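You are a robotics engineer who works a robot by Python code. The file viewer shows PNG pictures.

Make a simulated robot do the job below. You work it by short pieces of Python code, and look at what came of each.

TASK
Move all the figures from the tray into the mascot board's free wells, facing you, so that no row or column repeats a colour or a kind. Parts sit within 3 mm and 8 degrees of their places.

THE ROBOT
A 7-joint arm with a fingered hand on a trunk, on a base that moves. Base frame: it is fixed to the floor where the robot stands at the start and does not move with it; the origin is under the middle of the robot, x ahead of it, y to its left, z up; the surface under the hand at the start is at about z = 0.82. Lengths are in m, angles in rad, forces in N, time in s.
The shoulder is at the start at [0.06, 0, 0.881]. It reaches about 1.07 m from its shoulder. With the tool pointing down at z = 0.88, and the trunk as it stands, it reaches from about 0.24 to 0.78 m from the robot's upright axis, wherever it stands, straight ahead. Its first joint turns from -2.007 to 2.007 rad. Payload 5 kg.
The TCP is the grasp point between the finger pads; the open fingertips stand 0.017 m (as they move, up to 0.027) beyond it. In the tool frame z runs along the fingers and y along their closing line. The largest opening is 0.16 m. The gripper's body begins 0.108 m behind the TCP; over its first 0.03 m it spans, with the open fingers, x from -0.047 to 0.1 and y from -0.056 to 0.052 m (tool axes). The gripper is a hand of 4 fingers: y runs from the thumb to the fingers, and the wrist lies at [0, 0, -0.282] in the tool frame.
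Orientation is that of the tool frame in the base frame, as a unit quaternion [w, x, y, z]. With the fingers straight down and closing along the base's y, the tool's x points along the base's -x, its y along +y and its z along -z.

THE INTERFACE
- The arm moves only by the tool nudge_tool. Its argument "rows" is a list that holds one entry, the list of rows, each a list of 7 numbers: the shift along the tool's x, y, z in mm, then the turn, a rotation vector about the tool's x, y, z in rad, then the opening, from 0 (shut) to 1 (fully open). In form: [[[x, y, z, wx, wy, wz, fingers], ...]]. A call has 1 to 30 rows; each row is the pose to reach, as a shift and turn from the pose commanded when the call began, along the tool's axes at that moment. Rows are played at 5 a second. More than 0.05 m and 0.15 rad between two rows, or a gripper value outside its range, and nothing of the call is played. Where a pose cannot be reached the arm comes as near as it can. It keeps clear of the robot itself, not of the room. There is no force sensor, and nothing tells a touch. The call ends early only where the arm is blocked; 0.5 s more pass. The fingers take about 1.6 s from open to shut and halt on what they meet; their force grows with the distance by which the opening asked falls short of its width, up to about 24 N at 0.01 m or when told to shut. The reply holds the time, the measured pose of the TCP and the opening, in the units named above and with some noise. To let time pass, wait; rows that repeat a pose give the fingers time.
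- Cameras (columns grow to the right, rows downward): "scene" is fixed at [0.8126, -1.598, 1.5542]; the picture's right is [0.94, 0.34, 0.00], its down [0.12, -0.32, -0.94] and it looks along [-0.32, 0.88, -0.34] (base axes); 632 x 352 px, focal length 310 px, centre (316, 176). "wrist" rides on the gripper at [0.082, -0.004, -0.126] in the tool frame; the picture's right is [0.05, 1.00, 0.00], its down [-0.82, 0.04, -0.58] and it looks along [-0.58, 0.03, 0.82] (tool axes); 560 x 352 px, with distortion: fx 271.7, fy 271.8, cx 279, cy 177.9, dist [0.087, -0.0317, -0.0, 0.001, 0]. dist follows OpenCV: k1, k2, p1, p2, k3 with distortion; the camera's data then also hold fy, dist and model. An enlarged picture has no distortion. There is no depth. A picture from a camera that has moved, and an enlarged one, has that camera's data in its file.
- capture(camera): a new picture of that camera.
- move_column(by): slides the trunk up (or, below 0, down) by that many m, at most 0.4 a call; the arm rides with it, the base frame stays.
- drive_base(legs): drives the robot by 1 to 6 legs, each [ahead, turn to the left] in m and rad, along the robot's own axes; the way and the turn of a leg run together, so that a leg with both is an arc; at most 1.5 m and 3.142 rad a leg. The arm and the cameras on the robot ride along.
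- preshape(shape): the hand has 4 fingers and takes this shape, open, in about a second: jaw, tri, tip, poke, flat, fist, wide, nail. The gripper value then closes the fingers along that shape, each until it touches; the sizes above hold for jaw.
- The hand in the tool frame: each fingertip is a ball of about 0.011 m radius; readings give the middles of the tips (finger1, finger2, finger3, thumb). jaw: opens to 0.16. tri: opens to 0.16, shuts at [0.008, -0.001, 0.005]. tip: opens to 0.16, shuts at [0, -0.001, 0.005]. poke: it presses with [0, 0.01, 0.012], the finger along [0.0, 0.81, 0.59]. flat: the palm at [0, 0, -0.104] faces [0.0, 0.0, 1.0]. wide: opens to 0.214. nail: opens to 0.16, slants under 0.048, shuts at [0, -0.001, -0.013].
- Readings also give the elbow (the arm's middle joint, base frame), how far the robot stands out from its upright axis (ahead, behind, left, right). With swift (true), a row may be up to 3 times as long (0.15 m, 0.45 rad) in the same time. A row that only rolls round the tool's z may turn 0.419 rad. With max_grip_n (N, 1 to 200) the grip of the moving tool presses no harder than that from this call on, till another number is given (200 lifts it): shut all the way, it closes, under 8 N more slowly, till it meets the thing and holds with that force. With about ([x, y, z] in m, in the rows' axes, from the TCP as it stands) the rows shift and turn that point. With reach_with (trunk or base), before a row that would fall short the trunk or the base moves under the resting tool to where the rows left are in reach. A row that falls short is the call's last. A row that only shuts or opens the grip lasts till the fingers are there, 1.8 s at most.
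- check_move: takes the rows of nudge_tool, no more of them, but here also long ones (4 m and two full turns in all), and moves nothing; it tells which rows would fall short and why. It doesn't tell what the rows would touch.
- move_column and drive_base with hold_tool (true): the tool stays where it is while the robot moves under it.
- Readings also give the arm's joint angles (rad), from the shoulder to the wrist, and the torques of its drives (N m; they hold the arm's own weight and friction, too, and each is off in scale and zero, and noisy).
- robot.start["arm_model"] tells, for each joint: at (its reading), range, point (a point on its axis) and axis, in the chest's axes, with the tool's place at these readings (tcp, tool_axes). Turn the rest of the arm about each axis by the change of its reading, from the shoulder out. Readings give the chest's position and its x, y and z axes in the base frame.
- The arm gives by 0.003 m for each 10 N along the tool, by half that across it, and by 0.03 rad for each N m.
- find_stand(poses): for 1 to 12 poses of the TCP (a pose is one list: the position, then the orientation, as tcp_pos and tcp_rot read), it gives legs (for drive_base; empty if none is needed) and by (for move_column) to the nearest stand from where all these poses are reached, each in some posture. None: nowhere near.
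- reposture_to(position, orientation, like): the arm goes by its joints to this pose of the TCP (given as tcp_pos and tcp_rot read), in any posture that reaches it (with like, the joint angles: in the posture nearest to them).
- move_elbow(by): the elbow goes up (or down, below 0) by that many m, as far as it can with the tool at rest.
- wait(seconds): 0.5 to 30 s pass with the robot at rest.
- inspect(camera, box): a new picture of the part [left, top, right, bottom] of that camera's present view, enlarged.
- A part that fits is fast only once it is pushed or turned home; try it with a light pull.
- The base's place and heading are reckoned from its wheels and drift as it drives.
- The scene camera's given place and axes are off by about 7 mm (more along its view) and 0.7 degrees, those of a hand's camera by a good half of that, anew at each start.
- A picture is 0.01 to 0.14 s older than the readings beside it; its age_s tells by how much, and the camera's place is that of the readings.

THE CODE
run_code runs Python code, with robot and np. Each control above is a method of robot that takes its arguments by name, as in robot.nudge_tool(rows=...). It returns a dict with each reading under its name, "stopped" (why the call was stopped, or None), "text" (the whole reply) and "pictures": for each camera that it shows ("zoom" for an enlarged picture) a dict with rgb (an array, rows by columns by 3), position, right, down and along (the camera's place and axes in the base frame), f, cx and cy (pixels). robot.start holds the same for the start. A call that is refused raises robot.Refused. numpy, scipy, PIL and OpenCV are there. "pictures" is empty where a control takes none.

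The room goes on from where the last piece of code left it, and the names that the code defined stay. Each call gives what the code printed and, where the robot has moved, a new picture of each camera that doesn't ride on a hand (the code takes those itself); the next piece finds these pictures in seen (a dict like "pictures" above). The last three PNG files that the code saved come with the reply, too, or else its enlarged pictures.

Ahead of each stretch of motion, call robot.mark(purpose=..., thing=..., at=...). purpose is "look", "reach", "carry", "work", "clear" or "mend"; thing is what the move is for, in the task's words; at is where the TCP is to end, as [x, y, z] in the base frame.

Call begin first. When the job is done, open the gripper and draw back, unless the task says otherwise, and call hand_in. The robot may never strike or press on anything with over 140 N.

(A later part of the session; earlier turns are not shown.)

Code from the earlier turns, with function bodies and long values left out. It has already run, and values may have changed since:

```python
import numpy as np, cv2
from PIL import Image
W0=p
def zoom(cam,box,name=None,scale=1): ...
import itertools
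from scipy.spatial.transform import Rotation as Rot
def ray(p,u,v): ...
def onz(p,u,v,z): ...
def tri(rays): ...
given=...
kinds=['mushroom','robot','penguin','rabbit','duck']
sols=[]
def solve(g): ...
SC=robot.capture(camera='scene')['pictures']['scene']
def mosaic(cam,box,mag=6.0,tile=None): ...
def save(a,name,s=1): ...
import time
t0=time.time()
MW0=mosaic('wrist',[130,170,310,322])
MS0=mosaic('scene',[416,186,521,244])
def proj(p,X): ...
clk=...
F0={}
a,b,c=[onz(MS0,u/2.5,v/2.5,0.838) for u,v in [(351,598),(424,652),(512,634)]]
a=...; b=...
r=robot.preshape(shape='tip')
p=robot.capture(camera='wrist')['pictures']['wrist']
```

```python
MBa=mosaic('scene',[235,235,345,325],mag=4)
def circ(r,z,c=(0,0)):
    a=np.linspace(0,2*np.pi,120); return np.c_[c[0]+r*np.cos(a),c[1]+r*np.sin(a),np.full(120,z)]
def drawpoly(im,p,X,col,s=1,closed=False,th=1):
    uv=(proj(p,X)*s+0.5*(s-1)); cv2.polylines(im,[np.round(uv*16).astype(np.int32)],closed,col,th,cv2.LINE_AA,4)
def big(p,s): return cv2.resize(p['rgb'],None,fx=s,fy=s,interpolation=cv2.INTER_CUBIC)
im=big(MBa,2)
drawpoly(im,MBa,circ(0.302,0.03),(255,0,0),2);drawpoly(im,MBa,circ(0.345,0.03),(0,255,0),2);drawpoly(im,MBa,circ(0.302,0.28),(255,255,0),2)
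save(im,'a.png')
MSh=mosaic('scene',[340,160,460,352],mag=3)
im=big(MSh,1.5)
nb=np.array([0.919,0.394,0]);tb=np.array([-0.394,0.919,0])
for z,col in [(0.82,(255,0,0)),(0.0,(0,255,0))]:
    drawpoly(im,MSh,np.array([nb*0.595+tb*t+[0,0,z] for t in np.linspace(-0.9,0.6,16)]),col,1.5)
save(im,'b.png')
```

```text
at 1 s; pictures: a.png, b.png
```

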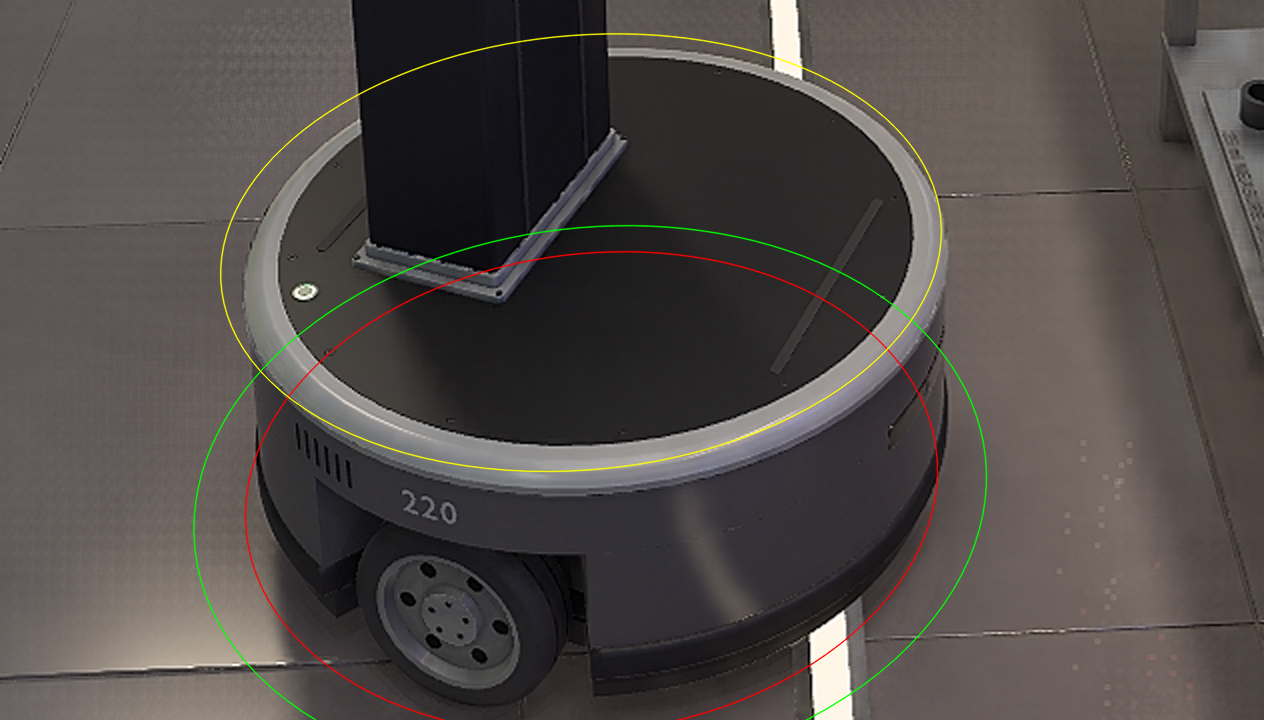

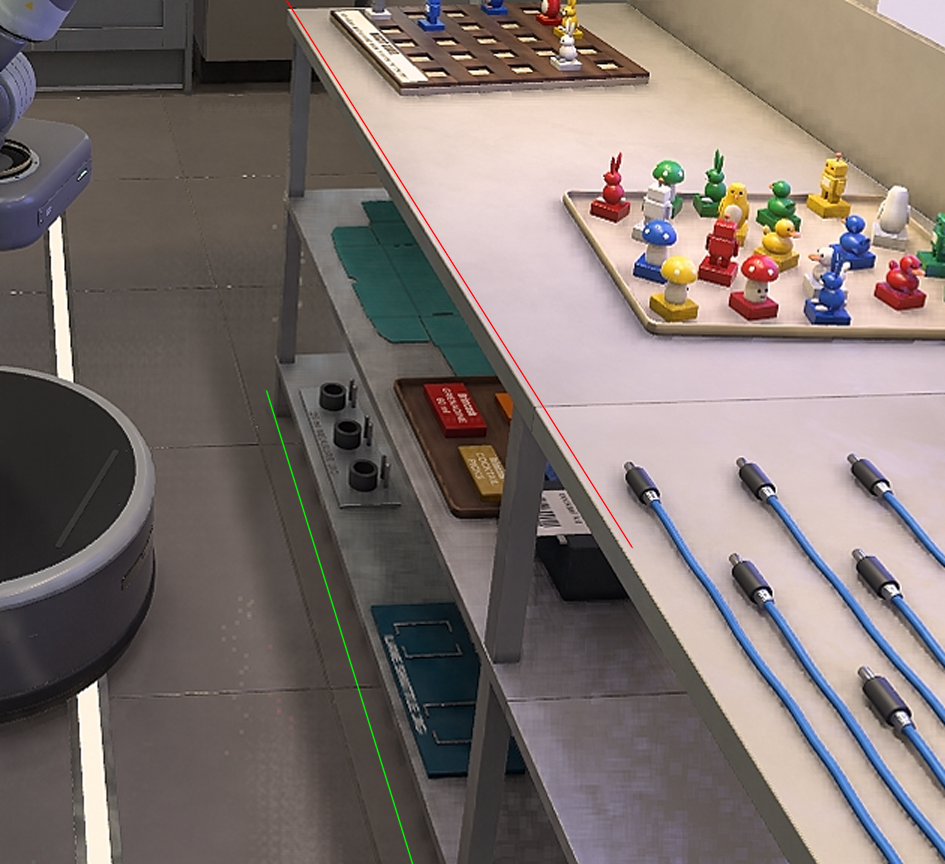

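```python
ZT=0.8245
def lh(p,s,fig,u,v):
    o,d=ray(p,u/s,v/s); c=np.array([fig[0],fig[1],ZT]); n=(c-o);n[2]=0;n/=np.linalg.norm(n)
    X=o+d*((c-o)@n)/(d@n); return np.round([(X-c)@np.array([n[1],-n[0],0])*1000,(X[2]-ZT)*1000],1)
for n,pts in {'red mushroom':[(655,510),(778,520),(718,461),(663,600),(740,605),(672,555),(742,560)],
 'red rabbit':[(192,258),(264,258),(203,206),(256,206),(252,120)],
 'yellow duck':[(724,420),(826,430),(767,375),(831,375),(850,396),(735,365)],
 'green penguin':[(1362,535),(1464,540),(1352,530),(1477,510),(1396,455),(1470,455),(1436,418)],
 'red robot':[(563,380),(637,385),(546,430),(634,440),(534,420),(649,430),(608,335)]}.items():
    print(n,[tuple(lh(MS0,2.5,F0[n],*q)) for q in pts])
def ell(c,r):
    a=np.linspace(0,np.pi,13);b=np.linspace(0,2*np.pi,25)
    A,B=np.meshgrid(a,b); return np.array(c)+np.c_[(np.sin(A)*np.cos(B)).ravel(),(np.sin(A)*np.sin(B)).ravel(),np.cos(A).ravel()]*np.array(r)
def boxp(c,h):
    g=np.array(list(itertools.product([-1,-.5,0,.5,1],repeat=3)));g=g[np.abs(g).max(1)==1]; return np.array(c)+g*np.array(h)
def lathe(prof,sx=1,sy=1,c=(0,0)):
    b=np.linspace(0,2*np.pi,25); prof=np.array(prof,float); zz=np.linspace(prof[0,0],prof[-1,0],14); rr=np.interp(zz,prof[:,0],prof[:,1])
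    return np.array([[c[0]+sx*r*np.cos(t),c[1]+sy*r*np.sin(t),z] for z,r in zip(zz,rr) for t in b])
def shapes():
    base=boxp((0,0,7),(16.8,16.8,7))
    return {'mushroom':[base,lathe([(14,11),(20,11),(38,9)]),lathe([(38,15),(41,17),(47,16),(53,11),(57,4)])],
    'rabbit':[base,ell((-1,0,26),(12.5,12.5,12.5)),ell((2,0,44),(9,9,9)),ell((0,5.5,62),(2.5,3,13)),ell((0,-5.5,62),(2.5,3,13))],
    'duck':[base,ell((-1,0,24),(16,12.5,11)),ell((7,0,42),(9.5,9.5,9.5)),ell((18,0,40),(6,5,2)),ell((-16,0,32),(5,3,5))],
    'penguin':[base,lathe([(14,9),(20,13),(28,14.5),(38,13),(48,10.5),(56,9.5),(61,6)]),ell((0,14.5,34),(5,2.5,12)),ell((0,-14.5,34),(5,2.5,12))],
    'robot':[base,boxp((0,0,20),(4,8,6)),boxp((0,0,37),(7.5,11.5,11)),boxp((0,0,55),(7,9,6.5)),boxp((0,14,37),(3,2.5,8)),boxp((0,-14,37),(3,2.5,8)),ell((0,0,72),(2.6,2.6,2.6))]}
SH=shapes()
def Rz(a): c,s=np.cos(a),np.sin(a); return np.array([[c,-s,0],[s,c,0],[0,0,1]])
def overlay(p,figs,s,z=None):
    im=big(p,s)
    for n,f in figs.items():
        for part in SH[n.split()[1]]:
            X=part/1000@Rz(f[2]).T+[f[0],f[1],ZT if z is None else z]
            uv=proj(p,X)*s+0.5*(s-1); h=cv2.convexHull(np.round(uv*16).astype(np.int32)); cv2.polylines(im,[h],True,(0,255,255),1,cv2.LINE_AA,4)
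    return im
save(overlay(MW0,F0,1.3),'a.png')
```

```text
red mushroom [(np.float64(-19.3), np.float64(47.0)), (np.float64(14.6), np.float64(52.1)), (np.float64(-4.5), np.float64(67.5)), (np.float64(-12.6), np.float64(17.2)), (np.float64(8.7), np.float64(21.1)), (np.float64(-12.4), np.float64(33.0)), (np.float64(7.0), np.float64(36.3))]
red rabbit [(np.float64(-11.9), np.float64(28.7)), (np.float64(11.8), np.float64(32.8)), (np.float64(-10.6), np.float64(49.2)), (np.float64(6.8), np.float64(52.1)), (np.float64(1.5), np.float64(84.3))]
yellow duck [(np.float64(-16.9), np.float64(24.8)), (np.float64(13.3), np.float64(28.5)), (np.float64(-6.8), np.float64(43.8)), (np.float64(11.7), np.float64(48.2)), (np.float64(18.3), np.float64(42.2)), (np.float64(-16.6), np.float64(45.2))]
green penguin [(np.float64(-11.8), np.float64(23.2)), (np.float64(14.8), np.float64(29.6)), (np.float64(-14.8), np.float64(24.0)), (np.float64(16.2), np.float64(40.6)), (np.float64(-7.9), np.float64(52.7)), (np.float64(11.0), np.float64(58.3)), (np.float64(0.1), np.float64(67.9))]
red robot [(np.float64(-13.4), np.float64(55.8)), (np.float64(8.2), np.float64(58.9)), (np.float64(-15.9), np.float64(37.2)), (np.float64(10.1), np.float64(39.6)), (np.float64(-19.9), np.float64(39.9)), (np.float64(13.9), np.float64(44.1)), (np.float64(-2.6), np.float64(74.3))]
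at 1 s; pictures: a.png
```

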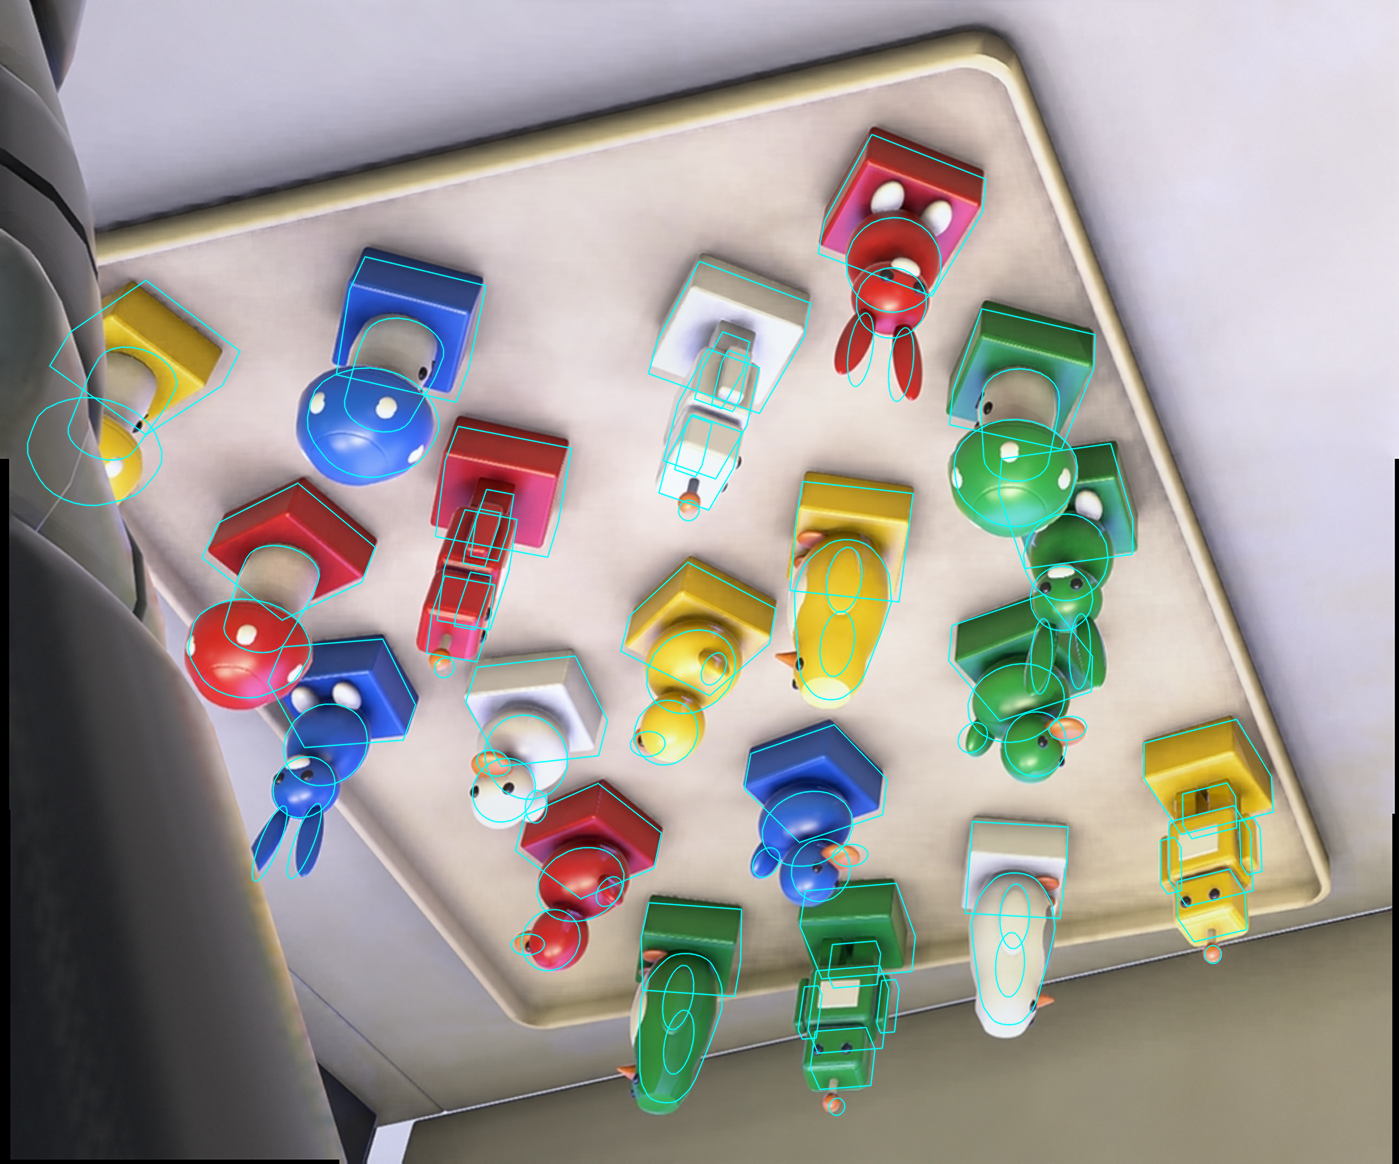

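```python
def q2R(q): return Rot.from_quat([q[1],q[2],q[3],q[0]]).as_matrix()
def R2q(R): q=Rot.from_matrix(R).as_quat(); return [q[3],q[0],q[1],q[2]]
def mkT(R,p): T=np.eye(4);T[:3,:3]=R;T[:3,3]=p;return T
def Tof(r): return mkT(q2R(r['tcp_rot']),r['tcp_pos'])
T0=Tof(robot.start)
Tc0=mkT(np.array([W0['right'],W0['down'],W0['along']]).T,W0['position'])
TCN=np.linalg.inv(T0)@Tc0; print(TCN)
def toolpt(p,T,u,v,x):
    o,d=ray(p,u,v);o=T[:3,:3].T@(o-T[:3,3]);d=T[:3,:3].T@d; return o+d*(x-o[0])/d[0]
for n,u,v,x in [('th dist',189,326,.013),('th mid',173,430,.014),('f2 dist',900,367,.012),('f1 dist',1060,275,.042),('f1 mid',1052,360,.043),('f1 dist jaw',962,254,.042),('f1 mid jaw',1023,351,.043),('th tip',230,318,0),('f2 tip',855,345,0)]:
    print(n,toolpt(W0,T0,u/2,v/2,x))
AM=robot.start['arm_model']; QA=np.array(AM['at']);AX=np.array(AM['axis']);AX/=np.linalg.norm(AX,axis=1)[:,None];PT=np.array(AM['point']);RG=np.array(AM['range'])
M0=mkT(Rot.from_matrix(np.array(AM['tool_axes']).T).as_matrix(),AM['tcp'])
def rod(a,t):
    K=np.array([[0,-a[2],a[1]],[a[2],0,-a[0]],[-a[1],a[0],0]]);return np.eye(3)+np.sin(t)*K+(1-np.cos(t))*K@K
def fk(q,full=False):
    T=np.eye(4);ax=[];pt=[]
    for i in range(7):
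        ax.append(T[:3,:3]@AX[i]);pt.append(T[:3,:3]@PT[i]+T[:3,3])
        R=rod(AX[i],q[i]-QA[i]);T=T@mkT(R,PT[i]-R@PT[i])
    T=T@M0
    return (T,np.array(ax),np.array(pt)) if full else T
def ik(Tg,q0,it=60):
    q=np.array(q0,float)
    for k in range(it):
        T,ax,pt=fk(q,True)
        e=np.r_[Tg[:3,3]-T[:3,3],Rot.from_matrix(Tg[:3,:3]@T[:3,:3].T).as_rotvec()*0.3]
        if np.linalg.norm(e)<1e-4 and abs(q[2])<0.02: break
        J=np.r_[np.cross(ax,T[:3,3]-pt).T,ax.T*0.3]
        Jp=J.T@np.linalg.inv(J@J.T+1e-4*np.eye(6))
        dq=Jp@e+(np.eye(7)-Jp@J)@np.array([0,0,-q[2]*0.5,0,0,0,0])
        q+=dq*min(1,0.3/max(np.abs(dq).max(),1e-9))
    return q,np.linalg.norm(e)
def Rdown(psi,tau=0,sig=0):
    # psi: azimuth of -x tool (the way the camera looks); tau>0 tilts fingers toward that azimuth
    return Rz(psi)@np.diag([-1.,1,-1])@Rot.from_rotvec([0,-tau,0]).as_matrix()@Rot.from_rotvec([sig,0,0]).as_matrix()
print(Rdown(0,0.3)[:,2])
for dz in (0.15,0.25,0.35):
  for d in (0.6,0.7,0.8):
    q,e=ik(mkT(Rdown(0),[d,0,0.87-0.881-dz]),QA); print(dz,d,q,round(e,4))
```

```text
[[ 0.0508 -0.8165 -0.5753  0.081 ]
 [ 0.9987  0.0403  0.031  -0.0061]
 [-0.0021 -0.5761  0.8173 -0.1265]
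 [ 0.      0.      0.      1.    ]]
th dist [ 0.013  -0.0818 -0.0243]
th mid [ 0.014  -0.0666 -0.0572]
f2 dist [ 0.012   0.0729 -0.0275]
f1 dist [ 0.042   0.0787 -0.0422]
f1 mid [ 0.043   0.0573 -0.0691]
f1 dist jaw [ 0.042   0.0673 -0.035 ]
f1 mid jaw [ 0.043   0.055  -0.0673]
th tip [ 0.     -0.0886 -0.0002]
f2 tip [ 0.      0.0796 -0.0006]
[ 0.2955  0.     -0.9553]
0.15 0.6 [ 0.014   0.4539  0.0175  1.7769 -0.2964  1.0656 -1.8499] 0.0
0.15 0.7 [ 0.0101  0.6869  0.0154  1.3831 -0.3611  1.2611 -1.9137] 0.0
0.15 0.8 [ 0.0061  1.0084  0.0153  0.7953 -0.4876  1.5967 -2.0398] 0.0
0.25 0.6 [ 0.0144  0.6121  0.0181  1.8229 -0.2306  0.8222 -1.7729] 0.0
0.25 0.7 [ 0.0124  0.8161  0.0187  1.4323 -0.2977  1.0445 -1.8397] 0.0
0.25 0.8 [ 0.0076  1.1029  0.0177  0.8731 -0.4079  1.3776 -1.9542] 0.0
0.35 0.6 [ 0.0144  0.806   0.018   1.8037 -0.1836  0.617  -1.7087] 0.0
0.35 0.7 [ 0.0113  0.9821  0.0172  1.4119 -0.2496  0.8709 -1.7857] 0.0
0.35 0.8 [ 0.0077  1.2535  0.0186  0.8417 -0.3602  1.2303 -1.9022] 0.0
at 1 s; pictures: none, as the robot has not moved
```

```python
SOL=sols[0]; TGT={'%s %s'%v:k for k,v in SOL.items() if k not in given}
w04=np.array([0.6196,0.4326]);w44=np.array([0.862,0.5598]);w10=np.array([0.5513,0.7057]);w40=np.array([0.7353,0.8043])
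bth=np.radians(27.5); er=np.array([np.cos(bth),np.sin(bth)]);ec=np.array([np.sin(bth),-np.cos(bth)])
print(np.linalg.norm(w44-w04)/4,np.linalg.norm(w40-w10)/3,np.linalg.norm(w40-w44)/4)
def well0(r,c): return w04+np.array([-0.004,-0.002])+er*0.0685*r+ec*0.0685*(c-4)
print('boxes',onz(SC,512,252,0.82),onz(SC,632,344,0.82), 'nt',onz(SC,512,252,0.82)@nb,onz(SC,512,252,0.82)@tb)
def wrap(a): return (a+np.pi)%(2*np.pi)-np.pi
def mintilt(n,sh,lim=0.762,anyphi=False):
    f=F0[n]; w=well0(*TGT[n]); best=(99,None)
    phis=np.arange(0,360,10) if (anyphi or n.split()[1]=='mushroom') else [0,90,180,270]
    for ph in phis:
        for tau in range(0,50,2):
            ok=True
            for pos,yaw in ((f[:2],f[2]),(w,bth+np.pi)):
                a=yaw+np.radians(ph); t=np.radians(tau)
                wr=np.r_[pos-0.282*np.sin(t)*np.array([np.cos(a),np.sin(a)]),0.87+0.282*np.cos(t)]
                if np.linalg.norm(wr-sh)>lim: ok=False
            if ok:
                if tau<best[0]: best=(tau,ph)
                break
    return best
for t0 in (-0.2,-0.15,-0.12,-0.08,-0.04):
    sh=nb*0.32+tb*t0+[0,0,1.13]
    print(t0,{n:(mintilt(n,sh),mintilt(n,sh,anyphi=True)) for n in F0 if mintilt(n,sh)[0]>0})
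```

```text
0.06843683218852256 0.06958444909285086 0.06884454408302812
boxes [ 1.2002 -0.2873  0.82  ] [ 1.417  -0.6851  0.82  ] nt 0.9897872672703076 -0.7369178384893044
-0.2 {'red rabbit': ((6, 270), (6, np.int64(190))), 'white robot': ((14, 180), (12, np.int64(190))), 'blue mushroom': ((6, np.int64(170)), (6, np.int64(170))), 'white duck': ((6, 180), (6, np.int64(180))), 'red duck': ((99, None), (99, None)), 'green duck': ((99, None), (38, np.int64(210))), 'yellow robot': ((22, 180), (14, np.int64(220))), 'white penguin': ((10, 270), (10, np.int64(270))), 'green robot': ((18, 180), (18, np.int64(160))), 'green penguin': ((20, 90), (20, np.int64(90))), 'yellow mushroom': ((16, np.int64(200)), (16, np.int64(200)))}
-0.15 {'white robot': ((6, 180), (6, np.int64(180))), 'red duck': ((99, None), (20, np.int64(100))), 'blue duck': ((4, 270), (4, np.int64(200))), 'green duck': ((40, 180), (30, np.int64(210))), 'yellow robot': ((10, 180), (8, np.int64(190))), 'white penguin': ((14, 270), (14, np.int64(260))), 'green robot': ((22, 180), (22, np.int64(160))), 'green penguin': ((26, 90), (26, np.int64(80))), 'yellow mushroom': ((8, np.int64(210)), (8, np.int64(210)))}
-0.12 {'white robot': ((4, 180), (4, np.int64(160))), 'blue rabbit': ((2, 180), (2, np.int64(100))), 'red duck': ((20, 90), (20, np.int64(90))), 'blue duck': ((8, 270), (6, np.int64(210))), 'green duck': ((32, 180), (24, np.int64(220))), 'yellow robot': ((6, 180), (6, np.int64(150))), 'white penguin': ((16, 270), (16, np.int64(260))), 'green robot': ((24, 180), (24, np.int64(160))), 'green penguin': ((28, 90), (28, np.int64(80))), 'yellow mushroom': ((4, np.int64(210)), (4, np.int64(210)))}
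-0.08 {'blue rabbit': ((8, 180), (8, np.int64(120))), 'white duck': ((6, 180), (6, np.int64(120))), 'red duck': ((30, 90), (24, np.int64(80))), 'blue duck': ((12, 270), (10, np.int64(210))), 'green duck': ((24, 180), (20, np.int64(200))), 'yellow robot': ((8, 180), (8, np.int64(130))), 'white penguin': ((18, 270), (18, np.int64(270))), 'green robot': ((28, 180), (28, np.int64(160))), 'green penguin': ((32, 90), (32, np.int64(80)))}
-0.04 {'blue rabbit': ((14, 180), (12, np.int64(140))), 'white duck': ((12, 180), (10, np.int64(130))), 'red duck': ((42, 90), (32, np.int64(80))), 'blue duck': ((18, 270), (14, np.int64(210))), 'green duck': ((16, 180), (14, np.int64(200))), 'yellow robot': ((12, 180), (10, np.int64(140))), 'white penguin': ((22, 270), (22, np.int64(260))), 'green robot': ((34, 180), (32, np.int64(160))), 'green penguin': ((38, 90), (38, np.int64(80)))}
at 1 s; pictures: none, as the robot has not moved
```

```python
W1=robot.capture(camera='wrist')['pictures']['wrist'];print({k:v for k,v in W1.items() if k!='rgb'})
MWs=mosaic('wrist',[0,0,380,175],mag=3)
im=big(MWs,1.2)
for z,col in [(0.82,(255,0,0)),(0.48,(255,255,0)),(0.14,(0,255,0))]:
    drawpoly(im,MWs,np.array([nb*0.585+tb*t+[0,0,z] for t in np.linspace(-0.9,0.2,16)]),col,1.2)
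save(im,'a.png')
MSs=mosaic('scene',[365,225,425,345],mag=6)
im=big(MSs,1.3)
for z,col in [(0.82,(255,0,0)),(0.48,(255,255,0)),(0.14,(0,255,0))]:
    drawpoly(im,MSs,np.array([nb*0.585+tb*t+[0,0,z] for t in np.linspace(-0.9,0.6,16)]),col,1.3)
save(im,'b.png')
```

```text
{'position': array([0.5051, 0.074 , 1.2765]), 'right': array([-0.0528,  0.9986,  0.0001]), 'down': array([0.814 , 0.0429, 0.5793]), 'along': array([ 0.5785,  0.0307, -0.8151]), 'f': 271.7, 'cx': 279.0, 'cy': 177.9, 'fy': 271.8, 'dist': array([ 0.087 , -0.0317, -0.    ,  0.001 ,  0.    ]), 'model': 'radial', 'age_s': 0.065}
at 1 s; pictures: a.png, b.png
```

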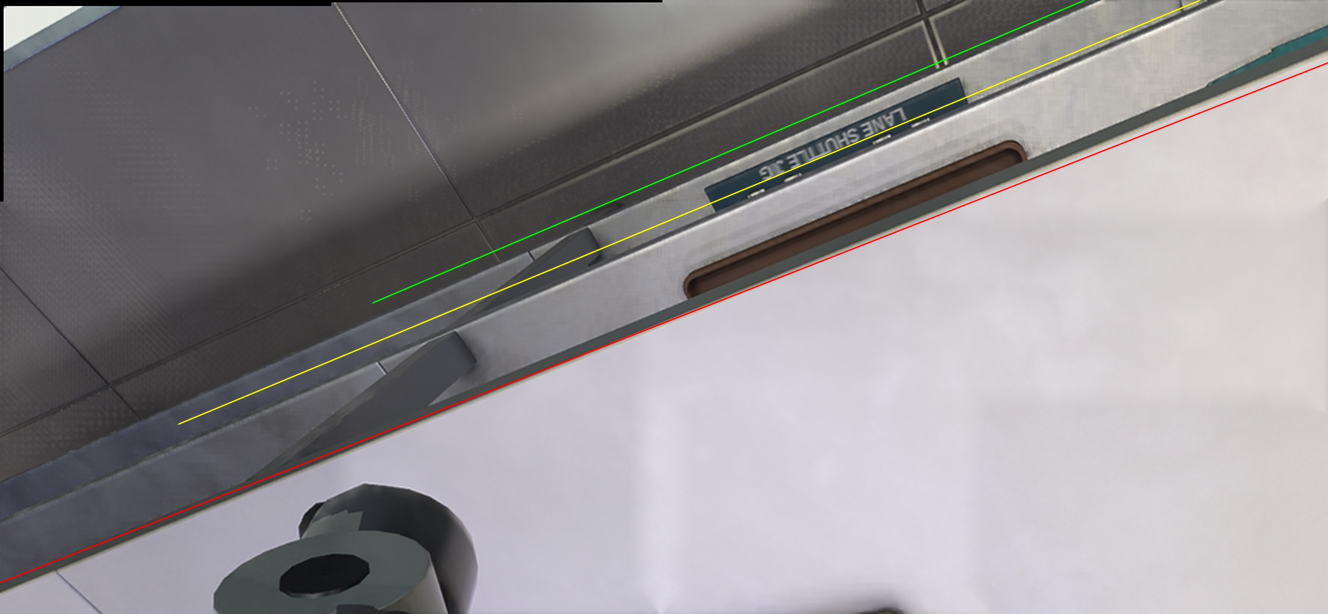

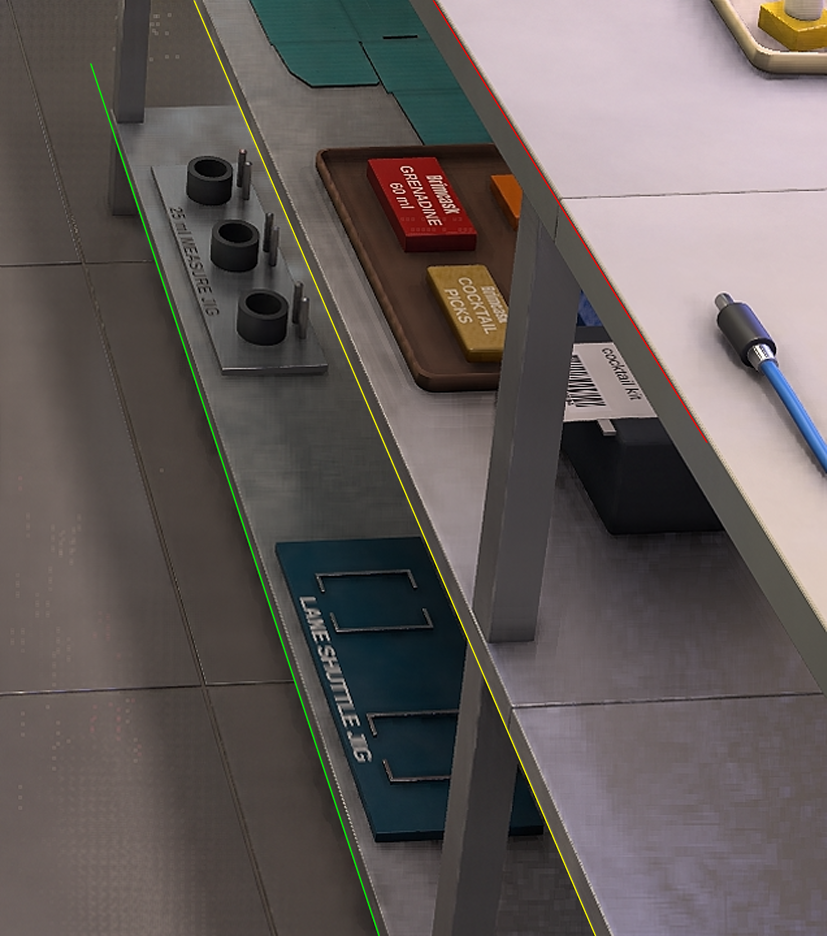

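```python
def rowof(Tc,T,g):
    D=np.linalg.inv(Tc)@T; return [float(x) for x in np.r_[D[:3,3]*1000,Rot.from_matrix(D[:3,:3]).as_rotvec(),g]]
for d in (0.765,0.775,0.78,0.783,0.79):
    T=mkT(Rdown(0),[0.06+d,0,0.881-0.282])
    r=robot.check_move(rows=[[rowof(T0,T,1)]]); print(d,r['text'])
print(r.keys())
for P in ([1.2287,-0.0571,0.87],[0.735,0.80,0.87]):
    print(robot.find_stand(poses=[list(P)+R2q(Rdown(0))])['text'])
print(robot.find_stand(poses=[[1.1644,-0.0881,0.87]+R2q(Rdown(0)),[0.77,0.59,0.87]+R2q(Rdown(0))])['text'])
```

```text
0.765 every row is in reach
fingertips at the last pose, as now bent (base frame): [[0.794, 0.118, 0.608], [0.824, 0.09, 0.591], [0.854, 0.118, 0.607], [0.824, -0.093, 0.594]]
0.775 every row is in reach
fingertips at the last pose, as now bent (base frame): [[0.804, 0.118, 0.608], [0.834, 0.09, 0.592], [0.864, 0.118, 0.608], [0.834, -0.093, 0.594]]
0.78 every row is in reach
fingertips at the last pose, as now bent (base frame): [[0.809, 0.118, 0.608], [0.839, 0.09, 0.591], [0.869, 0.118, 0.607], [0.839, -0.093, 0.594]]
0.783 every row is in reach
fingertips at the last pose, as now bent (base frame): [[0.812, 0.118, 0.608], [0.842, 0.09, 0.591], [0.872, 0.118, 0.607], [0.842, -0.093, 0.594]]
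0.79 would fall short: row 1 (row 1: the arm is stretched; short by 0.012 m and 0.0 rad; no clear posture reaches the last pose from here; it does with the base 0.1 m ahead and 0.0 to the left; it does with the tool turned by [0.0, -0.262, 0.0] rad about the base axes; with reach_with the robot looks for a place from which the rows are in reach)
fingertips at the last pose, as now bent (base frame): [[0.819, 0.118, 0.608], [0.849, 0.09, 0.591], [0.879, 0.118, 0.607], [0.849, -0.093, 0.594]]
dict_keys(['stopped', 'text', 'would fall short', 'fingertips at the last pose, as now bent (base frame)', 'pictures'])
legs: None
by: None
legs: [[0.0, 1.419], [0.9865, 0.0], [0.0, -1.419]]
by: 0.0
legs: None
by: None
at 1 s; pictures: scene
```

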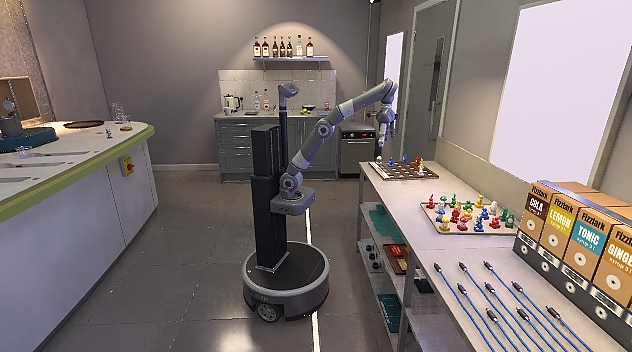

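```python
def gdefs(kind):
    # (closing azimuth deg in figure frame, centre mm, half width mm, cost)
    out=[]
    if kind=='mushroom': out=[(c,(0,0,42),17,0) for c in range(0,360,10)]
    if kind=='rabbit': out=[(c,(-1,0,28),12,0) for c in list(range(50,131,10))+list(range(230,311,10))]
    if kind=='duck': out=[(c,(7,0,43),9.5,abs(c%180-90)*0.1) for c in list(range(60,121,10))+list(range(240,301,10))]
    if kind=='robot': out=[(c,(0,0,57),9,0) for c in (90,270)]+[(c,(0,0,56),7,1) for c in (0,180)]
    if kind=='penguin': out=[(c,(0,0,53),9.5,abs(c%180-90)*0.1) for c in list(range(50,131,10))+list(range(230,311,10))]+[(c,(0,0,32),14,3) for c in (0,180)]
    return out
def graspT(g,tau,sig): return mkT(Rdown(np.radians(g[0]-90),np.radians(tau),np.radians(sig)),np.array(g[1])/1000)
def figT(f,z): return mkT(Rz(f[2]),[f[0],f[1],z])
GC={k:[(g,tau,sig,graspT(g,tau,sig)) for g in gdefs(k) for tau in range(0,41,2) for sig in (-10,-5,0,5,10)] for k in kinds}
GW={k:np.array([(G@[0,0,-0.282,1]) for _,_,_,G in GC[k]]) for k in kinds}
GK={k:np.array([g[3]+tau+abs(sig)*1.5 for g,tau,sig,_ in GC[k]]) for k in kinds}
def best_reach(n,sh,lim=0.77):
    k=n.split()[1]
    d1=np.linalg.norm((GW[k]@figT(F0[n],ZT).T)[:,:3]-sh,axis=1); d2=np.linalg.norm((GW[k]@figT(np.r_[well0(*TGT[n]),bth+np.pi],0.83).T)[:,:3]-sh,axis=1)
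    c=GK[k]+1000*((d1>lim)|(d2>lim)); i=c.argmin()
    return (GC[k][i][0][0],GC[k][i][1],GC[k][i][2]) if c[i]<1000 else None
for t0 in (-0.22,-0.18,-0.15,-0.13,-0.11,-0.09,-0.02):
    sh=nb*0.315+tb*t0+[0,0,1.14]
    print(t0,{n:best_reach(n,sh) for n in F0 if best_reach(n,sh) is None or best_reach(n,sh)[1:]!=(0,0)})
```

```text
-0.22 {'red rabbit': (290, 8, 0), 'white robot': (270, 16, 0), 'blue mushroom': (280, 6, 0), 'white duck': (270, 8, 0), 'red duck': (250, 14, 10), 'green duck': (300, 40, 0), 'yellow robot': (270, 26, 0), 'white penguin': (0, 10, 0), 'green robot': (270, 16, 0), 'green penguin': (180, 18, 0), 'yellow mushroom': (290, 18, 0)}
-0.18 {'red rabbit': (240, 2, 0), 'white robot': (270, 10, 0), 'blue mushroom': (270, 2, 0), 'red duck': (240, 8, 10), 'green duck': (300, 32, 0), 'yellow robot': (270, 16, 0), 'white penguin': (0, 12, 0), 'green robot': (270, 18, 0), 'green penguin': (180, 22, 0), 'yellow mushroom': (290, 12, 0)}
-0.15 {'white robot': (270, 6, 0), 'red duck': None, 'blue duck': (280, 2, 0), 'green duck': (290, 28, 0), 'yellow robot': (270, 8, 0), 'white penguin': (0, 14, 0), 'green robot': (270, 22, 0), 'green penguin': (180, 24, 0), 'yellow mushroom': (280, 8, 0)}
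-0.13 {'white robot': (270, 4, 0), 'red duck': (110, 10, -10), 'blue duck': (270, 6, 0), 'green duck': (300, 24, 0), 'yellow robot': (270, 4, 0), 'white penguin': (0, 14, 0), 'green robot': (270, 22, 0), 'green penguin': (180, 26, 0), 'yellow mushroom': (270, 6, 0)}
-0.11 {'white robot': (270, 2, 0), 'blue rabbit': (230, 2, 0), 'red duck': (120, 14, -10), 'blue duck': (290, 6, 0), 'green duck': (290, 22, 0), 'yellow robot': (270, 6, 0), 'white penguin': (0, 16, 0), 'green robot': (270, 24, 0), 'green penguin': (180, 28, 0), 'yellow mushroom': (280, 2, 0)}
-0.09 {'blue rabbit': (230, 6, 0), 'white duck': (270, 2, 0), 'red duck': (120, 16, -10), 'blue duck': (290, 8, 0), 'green duck': (280, 20, 0), 'yellow robot': (270, 6, 0), 'white penguin': (0, 18, 0), 'green robot': (270, 26, 0), 'green penguin': (180, 30, 0)}
-0.02 {'yellow duck': (90, 2, 0), 'red mushroom': (50, 2, 0), 'blue rabbit': (230, 14, 0), 'white duck': (260, 10, 0), 'red duck': None, 'blue duck': (290, 16, 0), 'green duck': (280, 10, 0), 'yellow robot': (270, 12, 0), 'white penguin': (0, 24, 0), 'green robot': (270, 36, 0), 'green penguin': (180, 40, 0)}
at 1 s; pictures: none, as the robot has not moved
```

```python
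robot.mark(purpose='reach',thing='figures in the tray',at=[0.85,0.15,1.15])
r=robot.move_column(by=0.26,hold_tool=True); print(r['text'])
r=robot.drive_base(legs=[[0.270,0.10]]); print(r['text'])
LAST=r
p=robot.capture(camera='wrist')['pictures']['wrist']; save(p,'b.png',2)
```

```text
time_s: 5.1
tcp_pos: [0.5869, 0.0795, 1.1498]
tcp_rot: [0.001, -0.001, 1.0, -0.001]
gripper_width: 0.16
shape: tip
fingertips: [[0.03, 0.1252, -0.0154], [-0.0005, 0.09, 0.0063], [-0.0294, 0.1254, -0.0151], [-0.0006, -0.0929, 0.0039]]
joint angles: [-0.002, 0.279, 0.182, 1.571, -0.503, 1.541, -1.833]
joint torques: [-0.23, -20.31, 1.23, -12.1, -0.01, 0.15, -0.09]
elbow: [0.2042, 0.0048, 1.5007]
trunk travel left (down, up): [-0.75, 0.24]
robot x, y, heading: [0.0016, 0.0015, 0.001]
stands out: [0.642, 0.302, 0.345, 0.345]
chest position: [0.0012, -0.0001, 1.1374]
chest axes: [[1.0, 0.0, 0.0], [0.0, 1.0, 0.0], [0.0, 0.0, 1.0]]
time_s: 7.4
tcp_pos: [0.8404, 0.1495, 1.1491]
tcp_rot: [0.002, -0.048, 0.999, 0.0]
gripper_width: 0.16
shape: tip
fingertips: [[0.03, 0.1252, -0.0154], [-0.0005, 0.09, 0.0063], [-0.0294, 0.1254, -0.0151], [-0.0006, -0.0929, 0.0039]]
joint angles: [-0.002, 0.278, 0.182, 1.571, -0.504, 1.543, -1.833]
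joint torques: [-0.2, -19.68, 1.25, -11.77, 0.03, -0.06, -0.06]
elbow: [0.4664, 0.0415, 1.4982]
trunk travel left (down, up): [-0.747, 0.243]
robot x, y, heading: [0.2655, 0.0121, 0.097]
stands out: [0.641, 0.302, 0.345, 0.345]
chest position: [0.2646, 0.0132, 1.1385]
chest axes: [[0.9952, 0.0976, 0.0002], [-0.0976, 0.9952, -0.0001], [-0.0002, 0.0001, 1.0]]
at 7 s; pictures: scene, b.png
```

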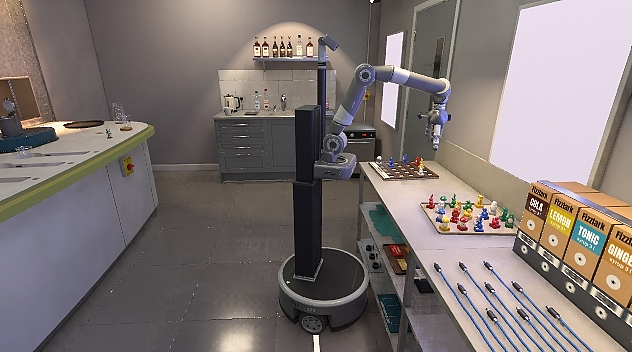

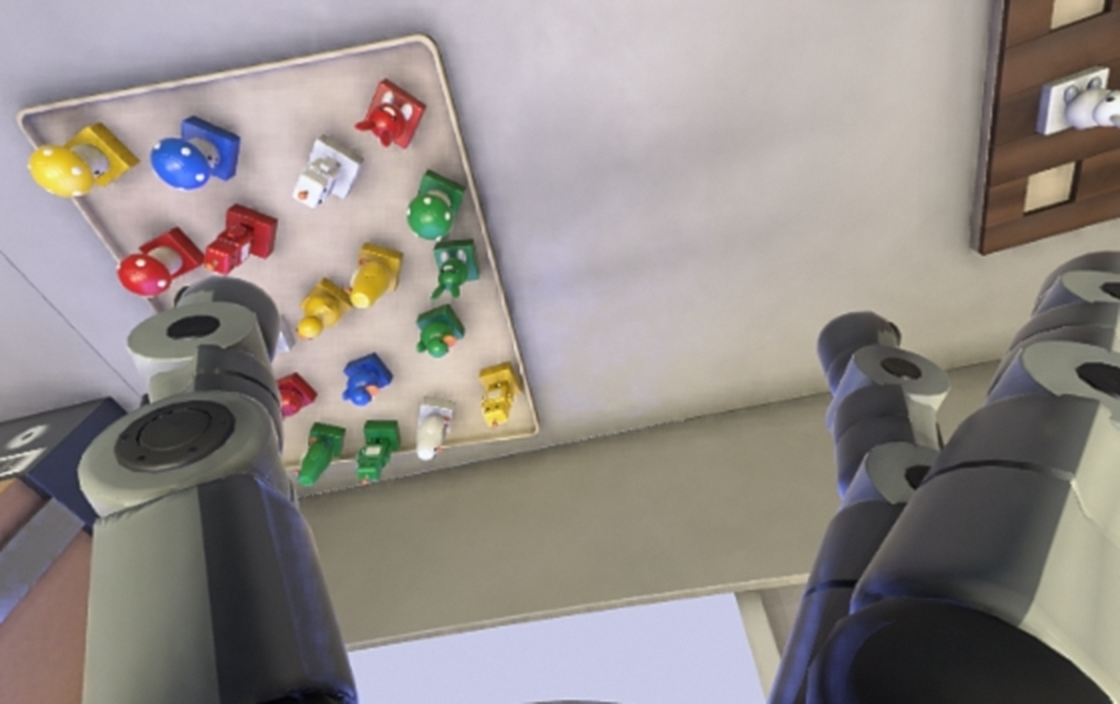

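```python
from scipy.ndimage import map_coordinates
from scipy.optimize import minimize
MW1=mosaic('wrist',[5,10,280,250],mag=4); print(MW1['rgb'].shape,MW1['n'])
MW1['T']=Tof(LAST); MW1['tips']=np.array(LAST['fingertips'])
MW0['T']=T0; MW0['tips']=np.array(robot.start['fingertips'])
def camT(p):
    R=Rot.from_matrix(np.array([p['right'],p['down'],p['along']]).T).as_matrix(); return mkT(R,p['position'])
print(np.linalg.inv(MW1['T'])@camT(MW1))
save(overlay(MW1,F0,1.3),'a.png')
MT1=mosaic('wrist',[20,130,160,300],mag=4);MT2=mosaic('wrist',[395,115,560,300],mag=4)
MB1=mosaic('wrist',[480,0,560,135],mag=4)
```

```text
(940, 1069, 3) 12
[[ 0.0518 -0.8167 -0.5747  0.0821]
 [ 0.9987  0.0419  0.0306 -0.004 ]
 [-0.0009 -0.5755  0.8178 -0.1265]
 [ 0.      0.      0.      1.    ]]
at 7 s; pictures: a.png
```

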